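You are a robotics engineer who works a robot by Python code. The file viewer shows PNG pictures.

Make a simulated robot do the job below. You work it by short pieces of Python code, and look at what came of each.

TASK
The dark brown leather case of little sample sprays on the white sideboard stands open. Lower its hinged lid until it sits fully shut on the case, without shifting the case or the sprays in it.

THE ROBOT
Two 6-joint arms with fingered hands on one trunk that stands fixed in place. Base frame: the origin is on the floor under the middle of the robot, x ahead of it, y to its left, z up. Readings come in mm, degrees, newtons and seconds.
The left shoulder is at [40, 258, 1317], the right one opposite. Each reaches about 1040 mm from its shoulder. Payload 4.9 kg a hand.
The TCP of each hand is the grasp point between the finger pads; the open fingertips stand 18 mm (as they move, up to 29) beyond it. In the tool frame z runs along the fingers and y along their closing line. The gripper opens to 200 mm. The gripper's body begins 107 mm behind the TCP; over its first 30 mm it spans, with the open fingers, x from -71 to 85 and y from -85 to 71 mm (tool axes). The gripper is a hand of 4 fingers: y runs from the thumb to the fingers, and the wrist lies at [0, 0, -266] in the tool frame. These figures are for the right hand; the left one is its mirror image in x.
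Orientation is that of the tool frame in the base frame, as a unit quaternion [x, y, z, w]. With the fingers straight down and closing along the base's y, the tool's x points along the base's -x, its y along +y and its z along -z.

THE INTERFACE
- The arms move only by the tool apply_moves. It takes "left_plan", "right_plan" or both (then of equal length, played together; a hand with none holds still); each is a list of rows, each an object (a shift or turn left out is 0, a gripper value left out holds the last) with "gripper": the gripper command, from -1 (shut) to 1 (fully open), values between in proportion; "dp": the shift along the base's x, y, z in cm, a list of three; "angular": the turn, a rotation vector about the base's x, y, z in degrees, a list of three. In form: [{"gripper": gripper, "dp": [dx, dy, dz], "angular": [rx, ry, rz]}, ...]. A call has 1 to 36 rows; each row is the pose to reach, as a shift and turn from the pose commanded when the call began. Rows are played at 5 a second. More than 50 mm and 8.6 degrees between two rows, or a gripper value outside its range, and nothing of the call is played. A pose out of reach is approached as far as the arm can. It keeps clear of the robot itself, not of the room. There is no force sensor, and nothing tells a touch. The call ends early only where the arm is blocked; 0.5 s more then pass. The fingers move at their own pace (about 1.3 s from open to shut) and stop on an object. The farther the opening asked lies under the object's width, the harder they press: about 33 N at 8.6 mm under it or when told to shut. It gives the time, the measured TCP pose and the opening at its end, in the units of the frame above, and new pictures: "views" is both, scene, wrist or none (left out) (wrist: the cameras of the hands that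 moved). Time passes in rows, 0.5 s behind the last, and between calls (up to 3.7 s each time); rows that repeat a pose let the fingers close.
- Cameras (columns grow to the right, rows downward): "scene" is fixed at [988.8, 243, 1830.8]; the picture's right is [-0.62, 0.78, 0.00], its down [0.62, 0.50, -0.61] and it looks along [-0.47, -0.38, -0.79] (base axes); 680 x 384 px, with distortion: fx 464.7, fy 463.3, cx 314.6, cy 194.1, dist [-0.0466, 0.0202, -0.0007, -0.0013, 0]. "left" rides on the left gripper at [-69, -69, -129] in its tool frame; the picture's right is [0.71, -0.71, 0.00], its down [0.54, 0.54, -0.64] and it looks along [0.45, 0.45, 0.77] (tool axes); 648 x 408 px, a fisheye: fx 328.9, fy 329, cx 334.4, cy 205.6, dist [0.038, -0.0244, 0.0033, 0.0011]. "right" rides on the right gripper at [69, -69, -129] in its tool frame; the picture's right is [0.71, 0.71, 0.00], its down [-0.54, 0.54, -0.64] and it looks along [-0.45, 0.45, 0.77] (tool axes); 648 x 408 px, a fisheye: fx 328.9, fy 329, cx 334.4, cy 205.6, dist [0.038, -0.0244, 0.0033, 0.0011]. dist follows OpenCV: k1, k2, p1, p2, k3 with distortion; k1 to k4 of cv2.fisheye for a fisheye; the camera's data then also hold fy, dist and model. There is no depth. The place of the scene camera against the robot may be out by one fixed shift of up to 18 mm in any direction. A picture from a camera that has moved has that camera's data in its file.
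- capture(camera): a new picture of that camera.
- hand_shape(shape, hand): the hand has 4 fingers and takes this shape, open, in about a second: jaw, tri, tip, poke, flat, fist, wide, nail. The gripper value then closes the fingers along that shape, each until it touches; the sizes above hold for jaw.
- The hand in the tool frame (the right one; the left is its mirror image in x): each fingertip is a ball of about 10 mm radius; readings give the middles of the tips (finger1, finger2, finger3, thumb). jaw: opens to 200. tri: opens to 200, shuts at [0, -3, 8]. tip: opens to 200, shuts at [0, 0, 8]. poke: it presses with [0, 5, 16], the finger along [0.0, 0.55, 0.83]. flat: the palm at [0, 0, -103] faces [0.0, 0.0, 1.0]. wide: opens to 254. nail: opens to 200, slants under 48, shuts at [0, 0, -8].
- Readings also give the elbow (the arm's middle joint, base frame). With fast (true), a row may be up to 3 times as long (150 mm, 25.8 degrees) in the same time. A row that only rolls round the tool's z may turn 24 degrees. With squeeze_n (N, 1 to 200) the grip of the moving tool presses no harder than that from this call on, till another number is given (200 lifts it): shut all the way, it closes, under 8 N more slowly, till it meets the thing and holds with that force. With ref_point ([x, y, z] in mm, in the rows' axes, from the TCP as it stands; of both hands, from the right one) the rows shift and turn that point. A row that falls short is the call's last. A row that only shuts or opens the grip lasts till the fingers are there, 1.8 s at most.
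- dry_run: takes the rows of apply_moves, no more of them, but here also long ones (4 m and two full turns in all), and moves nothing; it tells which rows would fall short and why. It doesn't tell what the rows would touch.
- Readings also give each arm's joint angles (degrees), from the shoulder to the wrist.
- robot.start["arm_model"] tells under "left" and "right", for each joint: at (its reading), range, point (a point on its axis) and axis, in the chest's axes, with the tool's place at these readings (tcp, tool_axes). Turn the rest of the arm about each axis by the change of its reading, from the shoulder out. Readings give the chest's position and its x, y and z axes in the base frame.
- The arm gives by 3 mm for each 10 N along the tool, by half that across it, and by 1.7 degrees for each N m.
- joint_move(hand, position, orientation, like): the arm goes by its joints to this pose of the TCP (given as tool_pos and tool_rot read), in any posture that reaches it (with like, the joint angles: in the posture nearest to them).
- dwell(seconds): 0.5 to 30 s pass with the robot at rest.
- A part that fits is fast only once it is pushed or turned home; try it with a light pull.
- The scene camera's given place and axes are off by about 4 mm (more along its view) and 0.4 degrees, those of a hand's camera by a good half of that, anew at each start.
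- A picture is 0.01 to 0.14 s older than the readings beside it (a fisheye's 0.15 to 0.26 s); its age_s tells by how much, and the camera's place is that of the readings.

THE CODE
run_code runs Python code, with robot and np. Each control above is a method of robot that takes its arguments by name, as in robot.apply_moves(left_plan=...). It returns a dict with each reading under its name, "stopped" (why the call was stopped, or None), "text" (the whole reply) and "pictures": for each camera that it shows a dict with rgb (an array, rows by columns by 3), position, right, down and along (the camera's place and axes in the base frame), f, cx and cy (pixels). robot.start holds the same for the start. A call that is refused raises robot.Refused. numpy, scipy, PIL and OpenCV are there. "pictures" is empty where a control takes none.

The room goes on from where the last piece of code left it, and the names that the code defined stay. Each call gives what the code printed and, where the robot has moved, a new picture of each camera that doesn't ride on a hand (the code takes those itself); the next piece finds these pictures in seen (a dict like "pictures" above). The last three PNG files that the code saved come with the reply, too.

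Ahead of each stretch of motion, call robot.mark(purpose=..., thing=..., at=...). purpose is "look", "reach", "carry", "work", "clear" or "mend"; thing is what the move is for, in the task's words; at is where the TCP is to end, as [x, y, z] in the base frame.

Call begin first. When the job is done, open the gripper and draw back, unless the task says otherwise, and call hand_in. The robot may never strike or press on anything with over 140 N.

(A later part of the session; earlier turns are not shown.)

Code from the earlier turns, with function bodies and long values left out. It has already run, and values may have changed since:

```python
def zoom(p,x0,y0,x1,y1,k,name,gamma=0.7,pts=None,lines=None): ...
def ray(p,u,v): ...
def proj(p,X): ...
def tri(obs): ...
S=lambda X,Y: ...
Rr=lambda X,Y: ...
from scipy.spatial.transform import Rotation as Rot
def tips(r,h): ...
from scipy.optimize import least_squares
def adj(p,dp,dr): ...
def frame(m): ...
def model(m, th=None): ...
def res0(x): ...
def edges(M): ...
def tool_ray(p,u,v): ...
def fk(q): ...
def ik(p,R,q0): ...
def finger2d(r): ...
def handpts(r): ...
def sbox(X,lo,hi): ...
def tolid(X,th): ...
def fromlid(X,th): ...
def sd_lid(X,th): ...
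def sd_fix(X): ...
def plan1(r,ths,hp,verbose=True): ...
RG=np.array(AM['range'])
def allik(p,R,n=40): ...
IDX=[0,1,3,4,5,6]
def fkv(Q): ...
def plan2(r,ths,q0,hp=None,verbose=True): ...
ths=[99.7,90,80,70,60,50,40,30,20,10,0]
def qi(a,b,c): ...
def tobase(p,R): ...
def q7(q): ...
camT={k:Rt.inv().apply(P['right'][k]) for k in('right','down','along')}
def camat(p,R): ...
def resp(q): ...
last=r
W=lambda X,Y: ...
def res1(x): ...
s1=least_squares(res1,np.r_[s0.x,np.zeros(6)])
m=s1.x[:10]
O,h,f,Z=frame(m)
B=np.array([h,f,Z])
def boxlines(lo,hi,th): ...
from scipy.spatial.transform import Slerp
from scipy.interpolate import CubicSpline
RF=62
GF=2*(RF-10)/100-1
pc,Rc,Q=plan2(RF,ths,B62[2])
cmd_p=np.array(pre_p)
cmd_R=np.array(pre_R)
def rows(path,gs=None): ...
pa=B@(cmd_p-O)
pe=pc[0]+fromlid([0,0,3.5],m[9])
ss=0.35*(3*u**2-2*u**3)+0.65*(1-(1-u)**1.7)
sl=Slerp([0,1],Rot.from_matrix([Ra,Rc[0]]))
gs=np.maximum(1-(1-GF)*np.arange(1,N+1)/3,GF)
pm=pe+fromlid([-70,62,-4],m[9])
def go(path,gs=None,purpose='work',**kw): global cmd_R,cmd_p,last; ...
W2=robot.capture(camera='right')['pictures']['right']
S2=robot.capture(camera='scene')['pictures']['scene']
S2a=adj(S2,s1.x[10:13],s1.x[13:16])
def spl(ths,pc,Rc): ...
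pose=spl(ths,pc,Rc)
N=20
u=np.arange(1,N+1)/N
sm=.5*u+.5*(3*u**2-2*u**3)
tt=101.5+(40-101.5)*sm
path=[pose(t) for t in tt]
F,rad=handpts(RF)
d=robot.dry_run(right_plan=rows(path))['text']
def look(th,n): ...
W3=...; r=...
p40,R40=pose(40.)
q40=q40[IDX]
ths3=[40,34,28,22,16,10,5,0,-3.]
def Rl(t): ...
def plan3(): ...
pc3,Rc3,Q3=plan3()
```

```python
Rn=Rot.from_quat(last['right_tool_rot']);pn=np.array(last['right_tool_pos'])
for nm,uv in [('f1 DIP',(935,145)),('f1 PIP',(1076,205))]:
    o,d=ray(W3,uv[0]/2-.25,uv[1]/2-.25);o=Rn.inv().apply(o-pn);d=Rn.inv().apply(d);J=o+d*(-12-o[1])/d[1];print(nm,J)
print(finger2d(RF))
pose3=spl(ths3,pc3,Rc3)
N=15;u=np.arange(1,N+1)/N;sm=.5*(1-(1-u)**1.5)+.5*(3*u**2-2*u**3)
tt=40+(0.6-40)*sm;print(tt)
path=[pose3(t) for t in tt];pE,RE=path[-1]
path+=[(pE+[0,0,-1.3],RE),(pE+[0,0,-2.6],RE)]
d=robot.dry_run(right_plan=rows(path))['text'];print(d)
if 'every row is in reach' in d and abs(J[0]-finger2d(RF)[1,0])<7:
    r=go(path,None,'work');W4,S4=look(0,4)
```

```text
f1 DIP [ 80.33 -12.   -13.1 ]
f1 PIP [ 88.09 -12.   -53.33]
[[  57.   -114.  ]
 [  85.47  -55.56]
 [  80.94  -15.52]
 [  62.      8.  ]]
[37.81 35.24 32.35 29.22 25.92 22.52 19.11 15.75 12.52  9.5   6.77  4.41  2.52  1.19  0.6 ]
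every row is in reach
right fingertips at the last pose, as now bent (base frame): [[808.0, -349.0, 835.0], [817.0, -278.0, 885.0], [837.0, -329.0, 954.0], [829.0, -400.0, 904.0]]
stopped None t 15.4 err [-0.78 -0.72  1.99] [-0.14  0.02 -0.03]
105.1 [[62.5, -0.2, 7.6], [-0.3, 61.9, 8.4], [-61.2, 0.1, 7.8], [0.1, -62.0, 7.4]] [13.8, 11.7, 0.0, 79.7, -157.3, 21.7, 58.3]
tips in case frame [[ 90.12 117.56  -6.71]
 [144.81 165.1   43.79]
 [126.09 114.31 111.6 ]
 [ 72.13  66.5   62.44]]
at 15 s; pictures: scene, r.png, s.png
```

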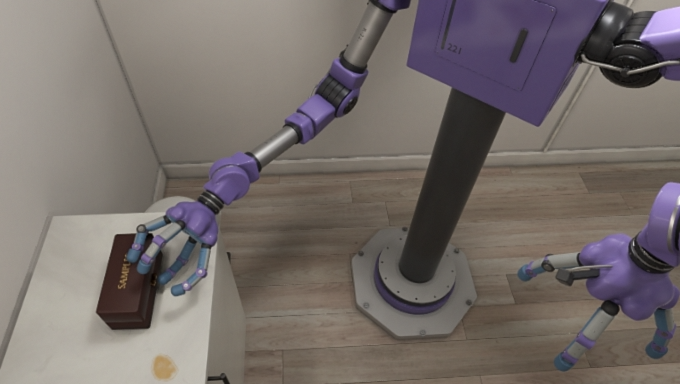

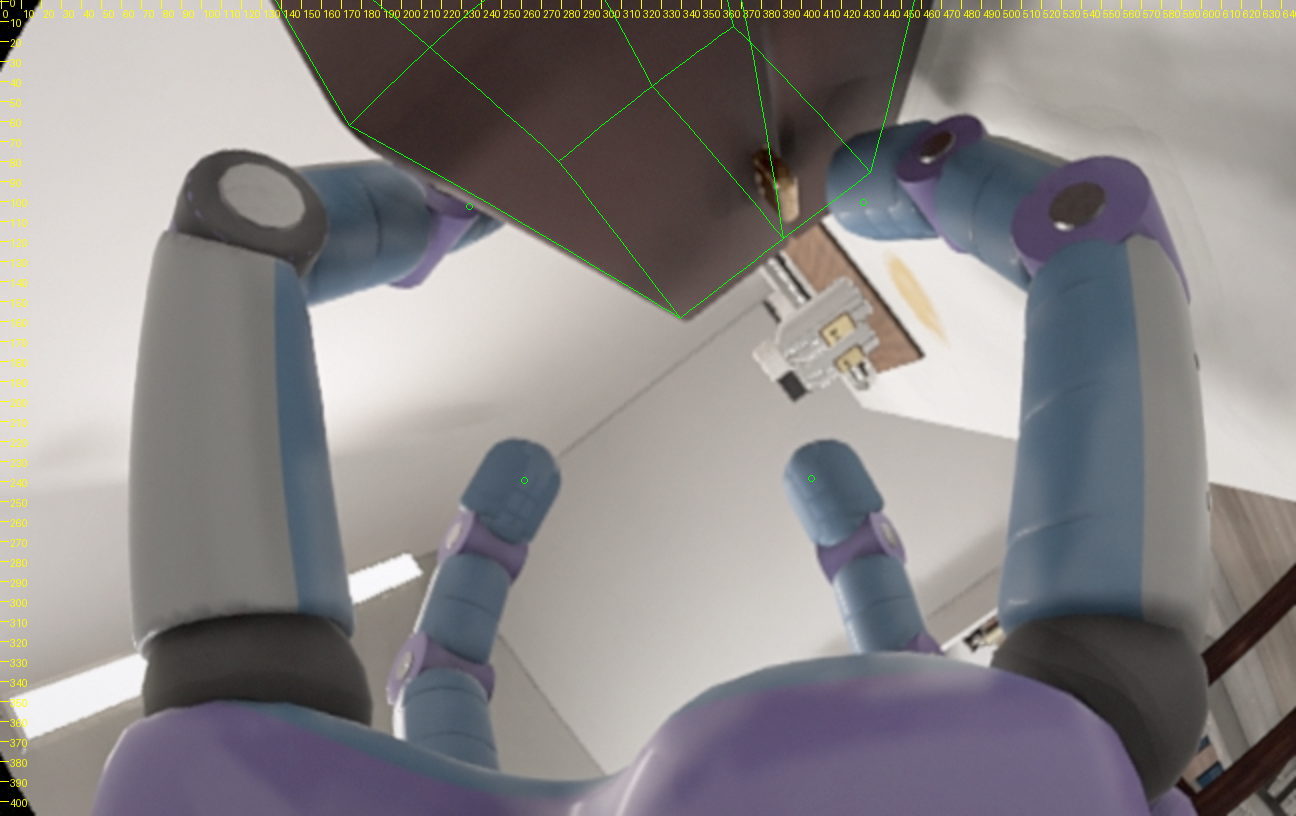

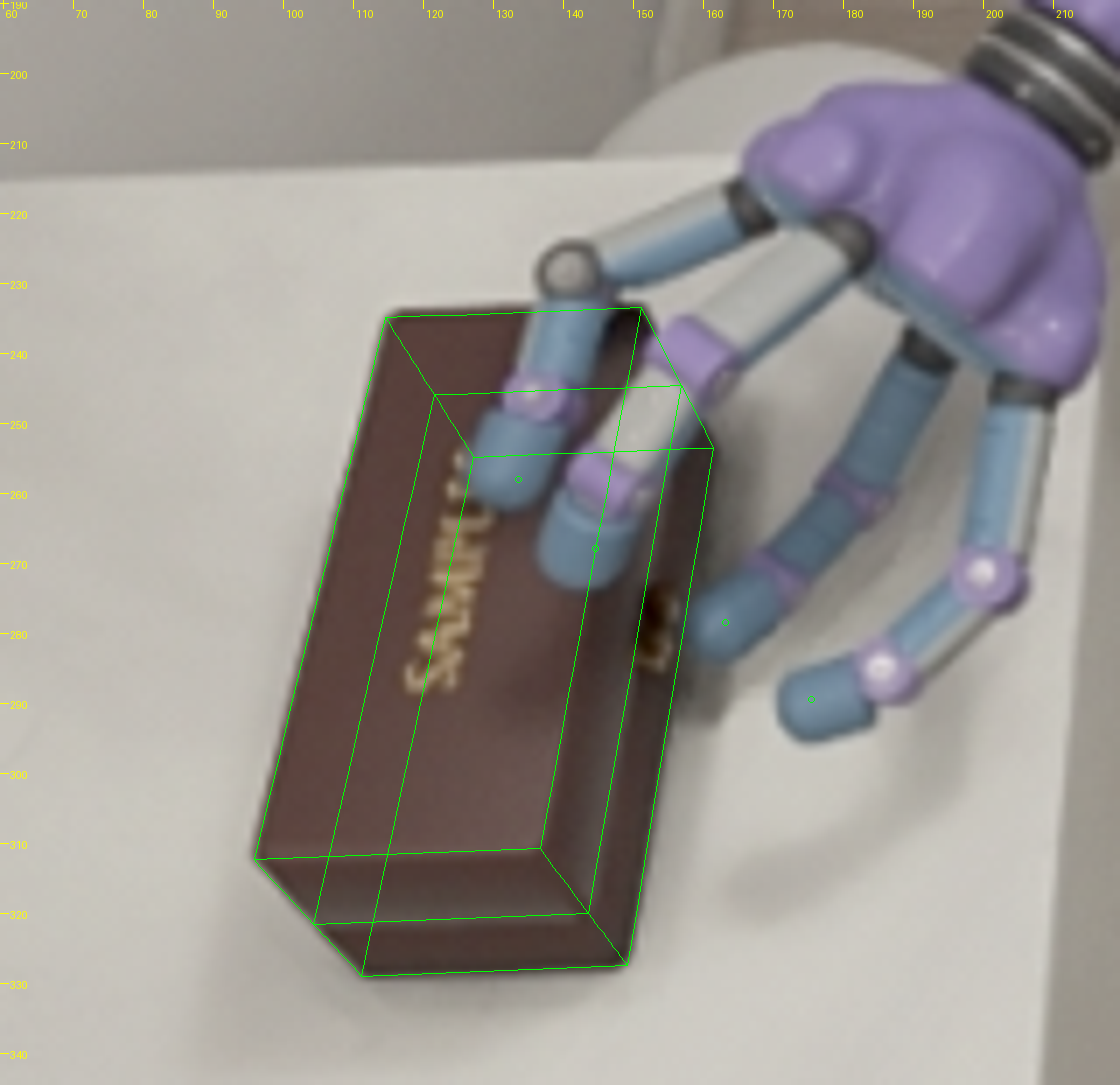

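```python
zoom(W4,300,0,480,170,6,'r.png',0.45)
acc=np.mean([robot.capture(camera='scene')['pictures']['scene']['rgb'].astype(float) for i in range(3)],0)
Sx=dict(S4);Sx['rgb']=acc.astype(np.uint8)
zoom(Sx,88,265,168,337,13,'s.png',0.5)
```

```text
at 15 s; pictures: r.png, s.png
```

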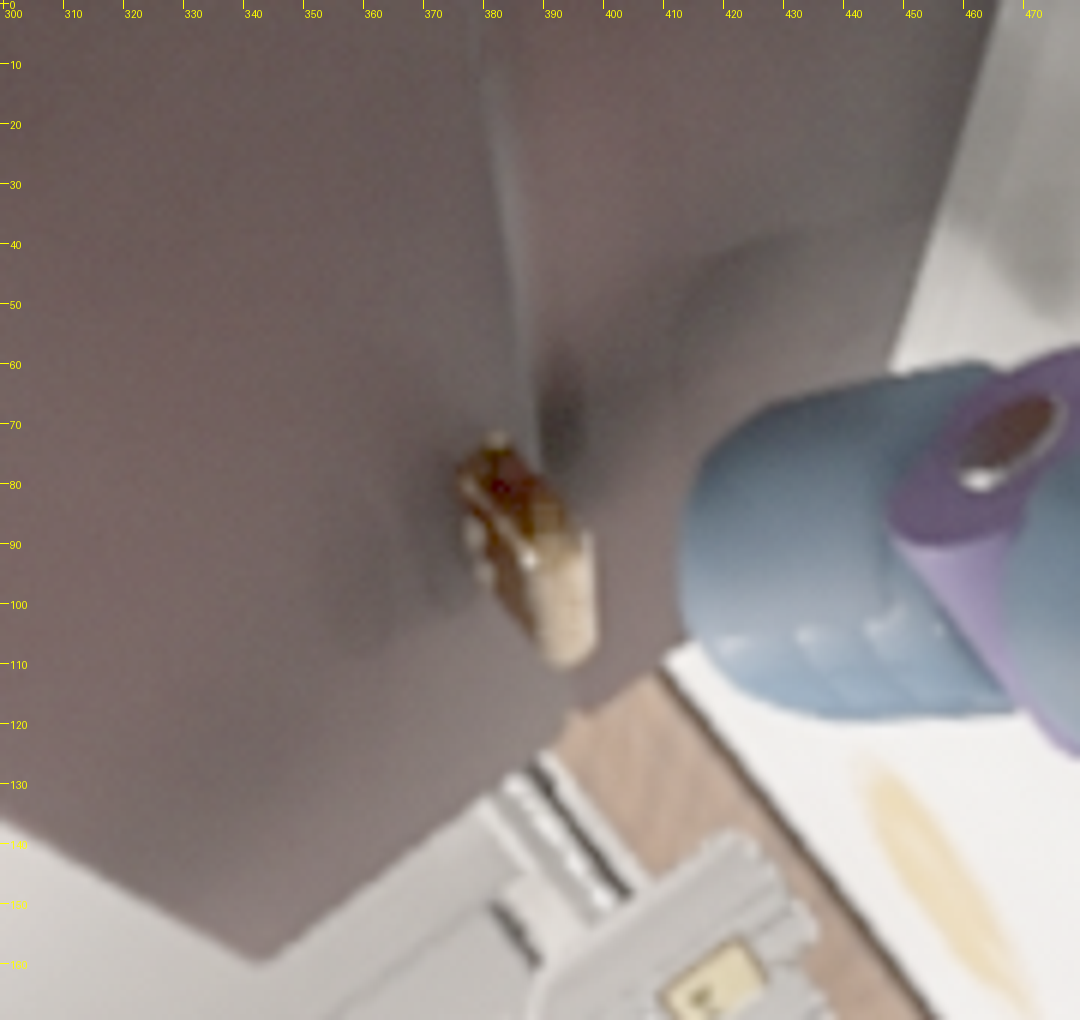

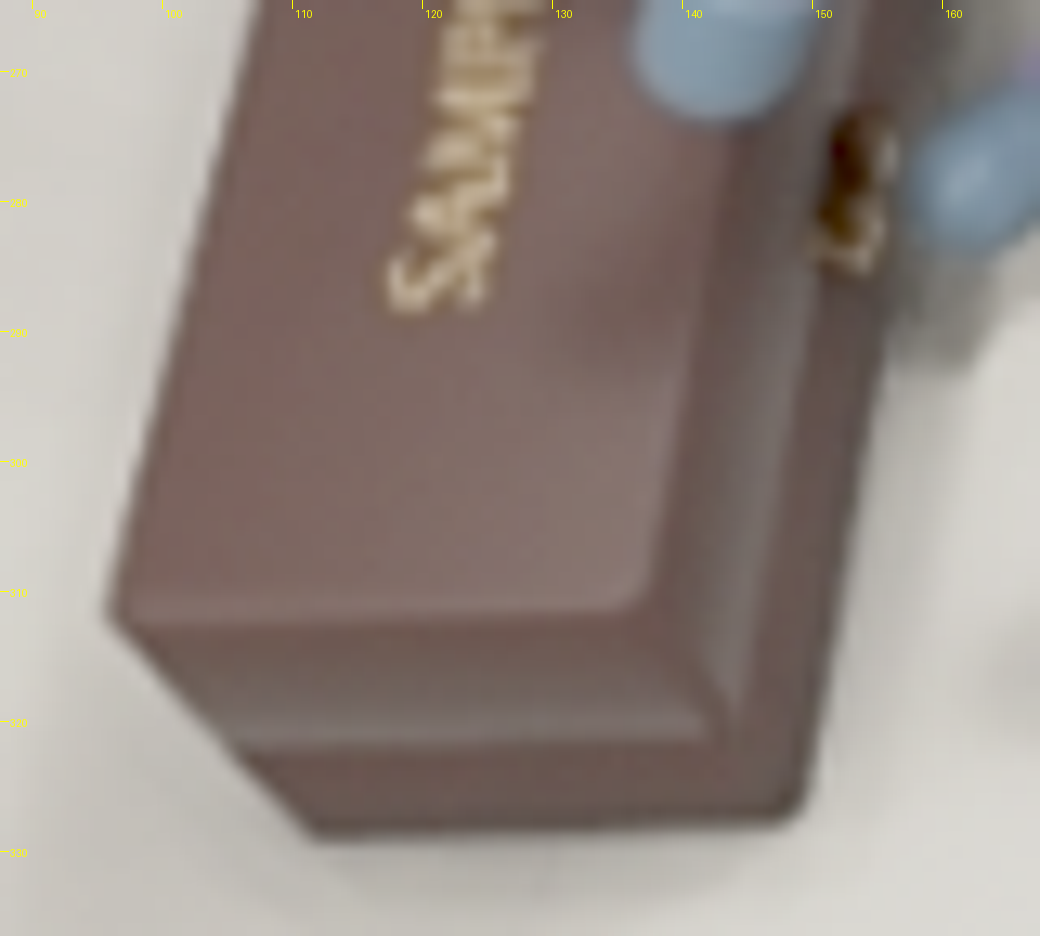

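```python
p0=pE+[0,0,-2.6];Rend=pose(62.)[1];sl=Slerp([0,1],Rot.from_matrix([RE,Rend]))
D=np.array([[0,.5,5],[-1,7,13],[-6,19,28],[-16,33,50],[-31,45,76],[-49,54,102],[-66,60,124],[-78,63,138],[-83,64,143.]])
fr=[0,0,.05,.2,.4,.62,.82,.95,1];gs=[GF,GF,GF,GF,.3,.6,.85,1,1]
path=[(p0+d,sl(s).as_matrix()) for d,s in zip(D,fr)]
q=np.array(last['right_joint angles']);ok=True
for i,(p,R) in enumerate(path):
    F,rad=handpts(10+50*(1+gs[i]));X=F@R.T+p;q,e=ik(*tobase(p,R),q);dl=(sd_lid(X,0)-rad).min(1);tb=(X[...,2]+m[6]-rad).min()
    print(i,dl.round(1),tb.round(),q.round());ok&=dl.min()>2 and tb>10
d=robot.dry_run(right_plan=rows(path,gs))['text'];print(d)
if ok and 'every row is in reach' in d:
    r=go(path,gs,'clear');W5,S5=look(0,5);zoom(S5,80,220,180,340,9,'s2.png',0.55)
```

```text
0 [ 4.8 63.3 57.6  3.4] 16.0 [  14.   12.   -0.   80. -159.   22.   59.]
1 [ 9.6 69.9 67.4 11.4] 24.0 [  13.   12.   -0.   83. -161.   24.   61.]
2 [25.1 84.3 85.1 24.8] 39.0 [  11.   12.   -0.   87. -166.   28.   66.]
3 [ 52.6 106.  107.9  42.4] 62.0 [  10.   13.   -0.   94. -171.   37.   72.]
4 [ 78.2 140.6 142.3  61.3] 83.0 [   9.   16.   -0.  101. -173.   48.   77.]
5 [104.2 176.9 175.   76.3] 104.0 [  10.   20.   -0.  106. -172.   59.   83.]
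6 [129.1 208.  200.2  88.3] 119.0 [  10.   26.   -0.  109. -169.   66.   88.]
7 [146.  227.5 214.6  98.3] 131.0 [  11.   30.   -0.  111. -166.   70.   92.]
8 [151.7 232.7 217.6 102.8] 138.0 [  11.   32.   -0.  111. -164.   71.   94.]
right hand would fall short: row 4, 5, 6, 7 (row 4: joint 4 at its end (1 is at the shoulder); short by 21.0 mm and 4.0 degrees; another posture of the arm reaches the last pose)
right fingertips at the last pose, as now bent (base frame): [[682.0, -328.0, 987.0], [717.0, -286.0, 1056.0], [751.0, -362.0, 1084.0], [716.0, -403.0, 1015.0]]
at 15 s; pictures: scene
```

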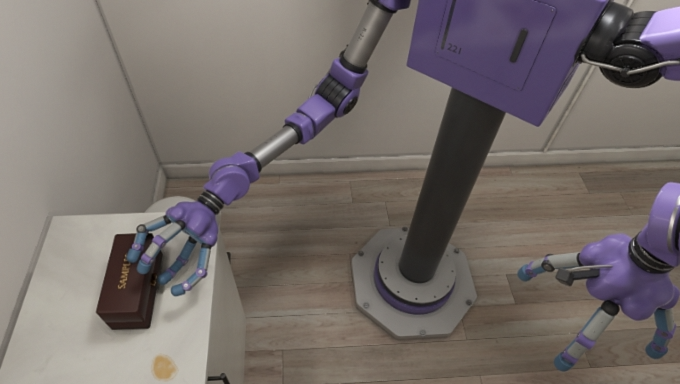

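```python
Rend=Rot.from_rotvec([0,0,np.radians(12)]).as_matrix()@RE;sl=Slerp([0,1],Rot.from_matrix([RE,Rend]))
D=np.array([[0,.5,5],[-2,7,13],[-9,17,28],[-22,27,50],[-40,34,76],[-60,38,102],[-78,40,124],[-90,40,138],[-95,40,143.]])
fr=[0,.03,.14,.3,.5,.7,.86,.96,1]
path=[(p0+d,sl(s).as_matrix()) for d,s in zip(D,fr)]
q=np.array(last['right_joint angles']);ok=True
for i,(p,R) in enumerate(path):
    F,rad=handpts(10+50*(1+gs[i]));X=F@R.T+p;q,e=ik(*tobase(p,R),q);dl=(sd_lid(X,0)-rad).min(1);tb=(X[...,2]+m[6]-rad).min()
    print(i,dl.round(1),tb.round(),q.round());ok&=dl.min()>2 and tb>10
d=robot.dry_run(right_plan=rows(path,gs))['text'];print(d)
if ok and 'every row is in reach' in d:
    r=go(path,gs,'clear');W5,S5=look(0,5);zoom(S5,80,220,180,340,9,'s2.png',0.55)
```

```text
0 [ 4.8 63.3 57.6  3.4] 16.0 [  14.   12.   -0.   80. -159.   22.   59.]
1 [ 9.5 70.2 67.5 11.4] 24.0 [  13.   12.    0.   83. -160.   24.   60.]
2 [21.2 83.  85.4 26.4] 39.0 [  11.   13.    0.   87. -159.   27.   60.]
3 [ 41.2 100.3 110.   48.4] 61.0 [   9.   16.    0.   92. -158.   30.   59.]
4 [ 47.9 128.4 148.4  76.4] 78.0 [   7.   20.    0.   97. -154.   33.   59.]
5 [ 53.  156.7 188.2 104.6] 96.0 [   5.   26.    0.  102. -149.   35.   60.]
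6 [ 57.2 180.  221.5 129. ] 109.0 [   3.   33.    0.  105. -145.   35.   62.]
7 [ 60.4 193.9 242.1 145.5] 116.0 [   2.   37.    0.  106. -141.   34.   63.]
8 [ 63.6 197.2 247.  151.1] 121.0 [   2.   39.    0.  107. -139.   34.   64.]
every row is in reach
right fingertips at the last pose, as now bent (base frame): [[713.0, -383.0, 978.0], [706.0, -312.0, 1028.0], [737.0, -357.0, 1097.0], [743.0, -429.0, 1047.0]]
stopped None t 17.7 err [ 0.67 -0.3   0.29] [-0.28  0.13  0.06]
198.3 [[109.7, 0.1, 7.9], [-0.1, 110.0, 8.1], [-110.1, -0.1, 7.5], [0.2, -110.3, 8.6]] [1.7, 38.9, 0.0, 107.0, -139.9, 34.1, 63.9]
tips in case frame [[-16.18 152.94  89.38]
 [ 59.71 255.96 177.48]
 [ 47.32 160.38 299.68]
 [-27.71  56.51 210.82]]
at 18 s; pictures: scene, r.png, s.png, s2.png
```

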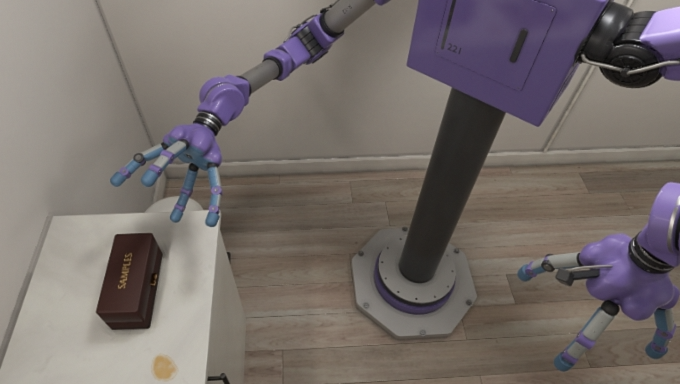

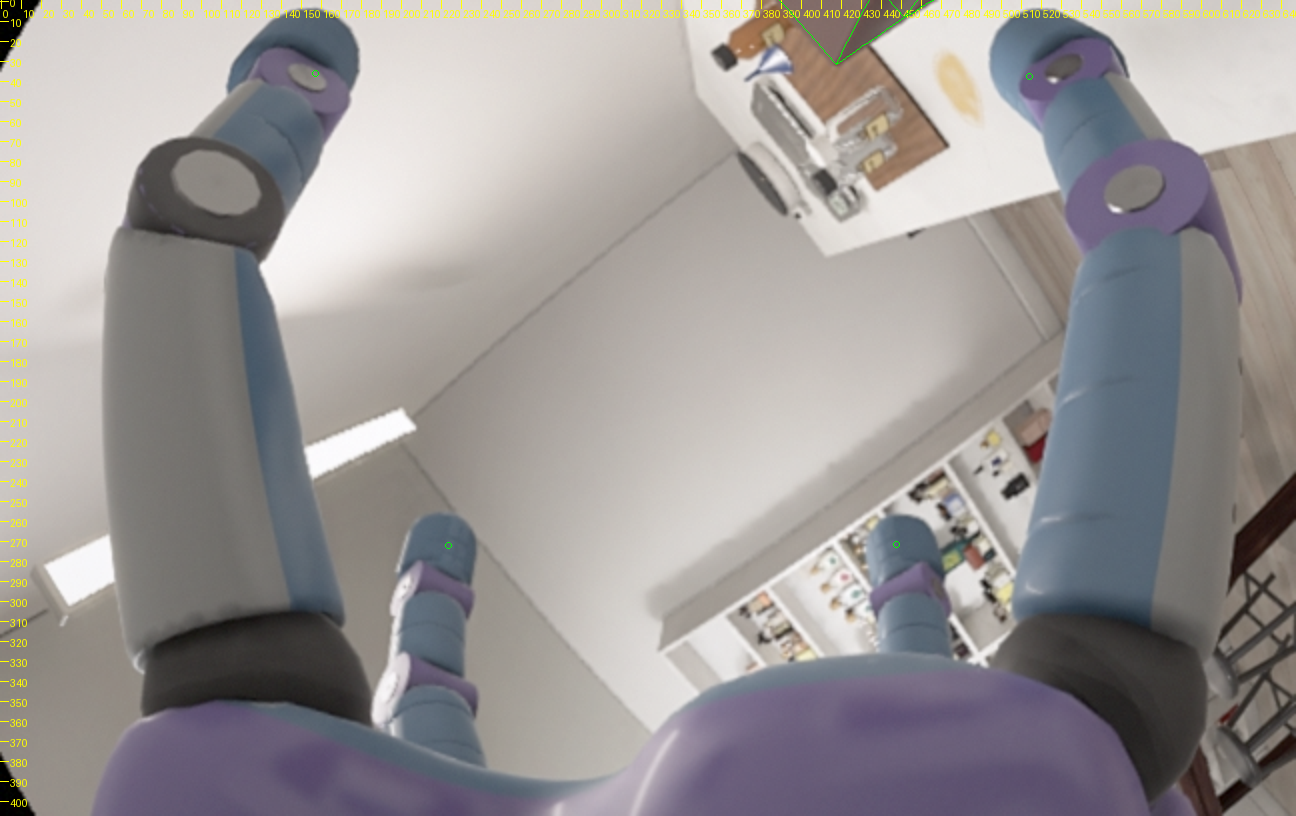

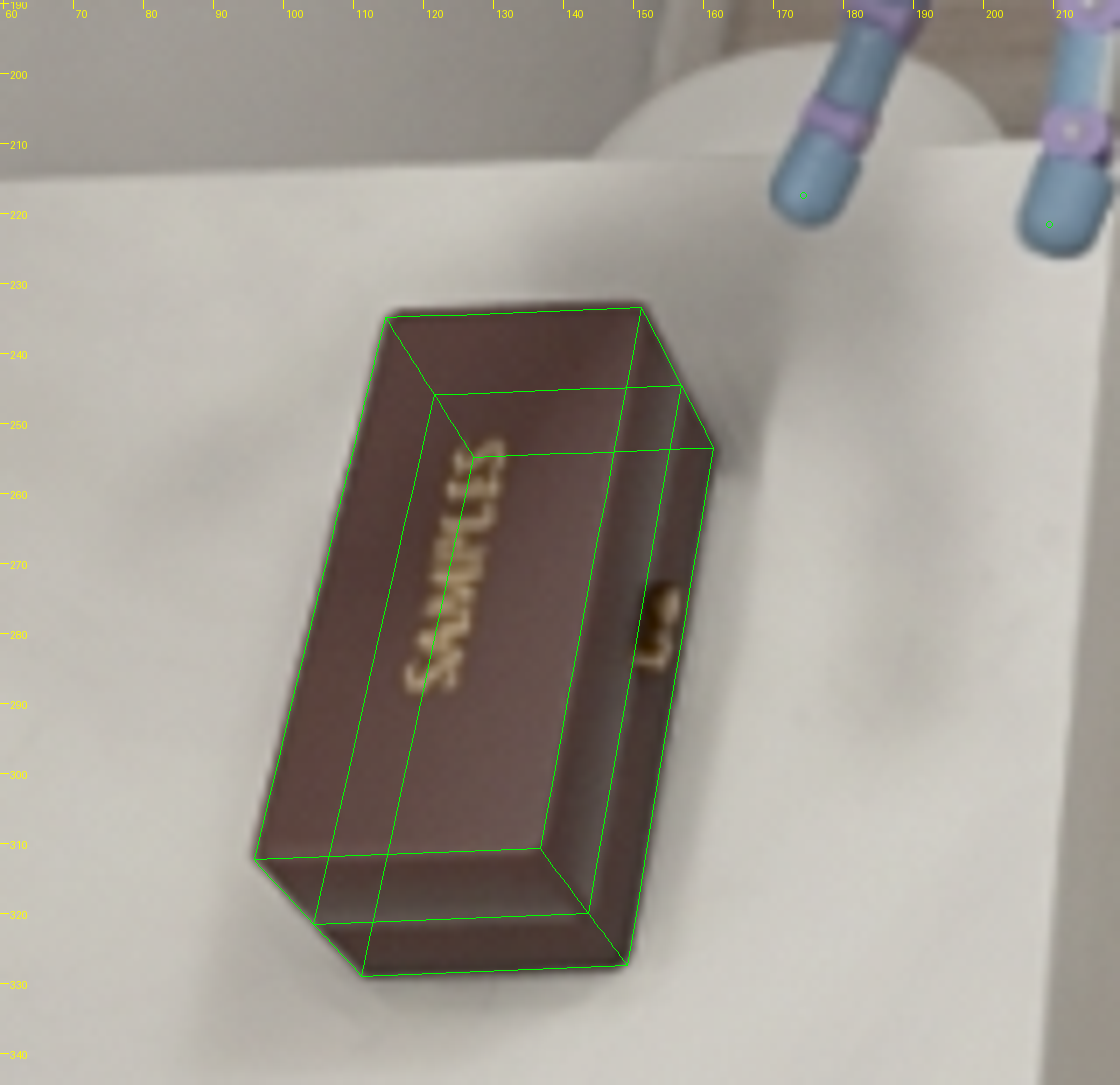

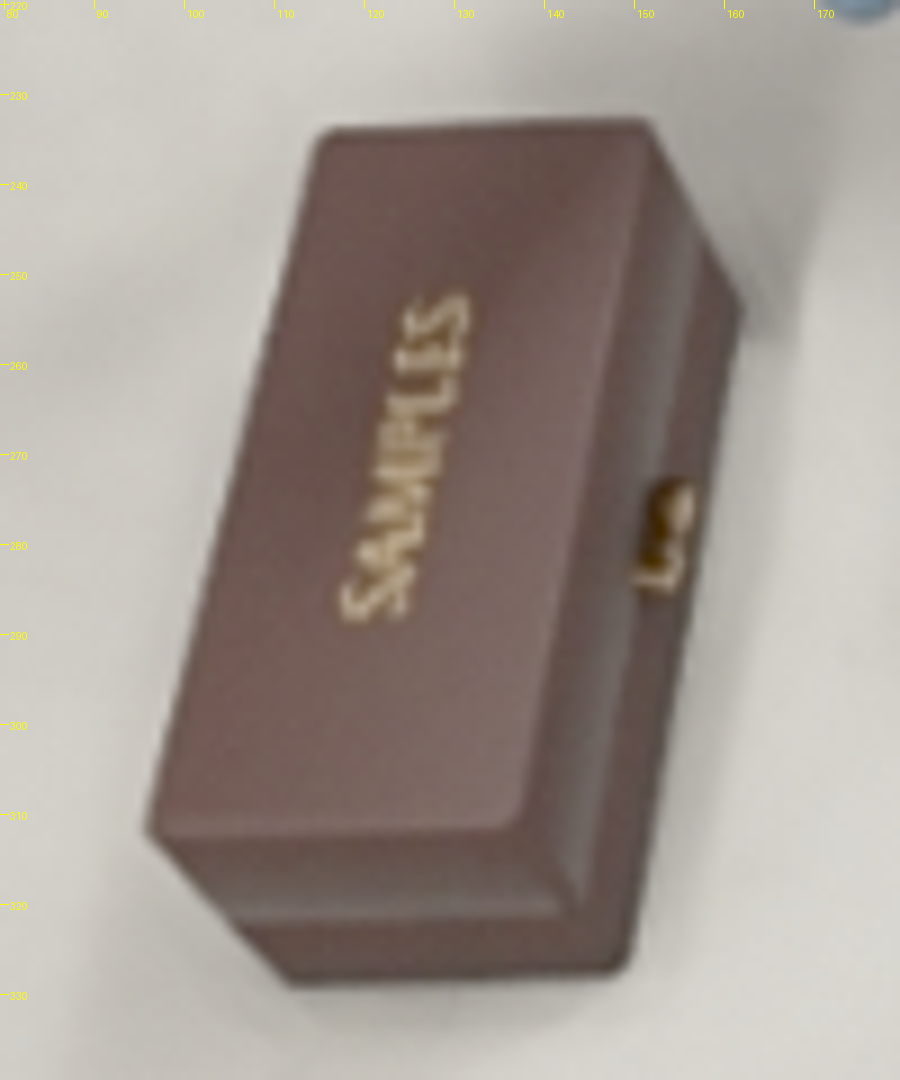

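Request:
hand_in()

```text
Handed in.
```

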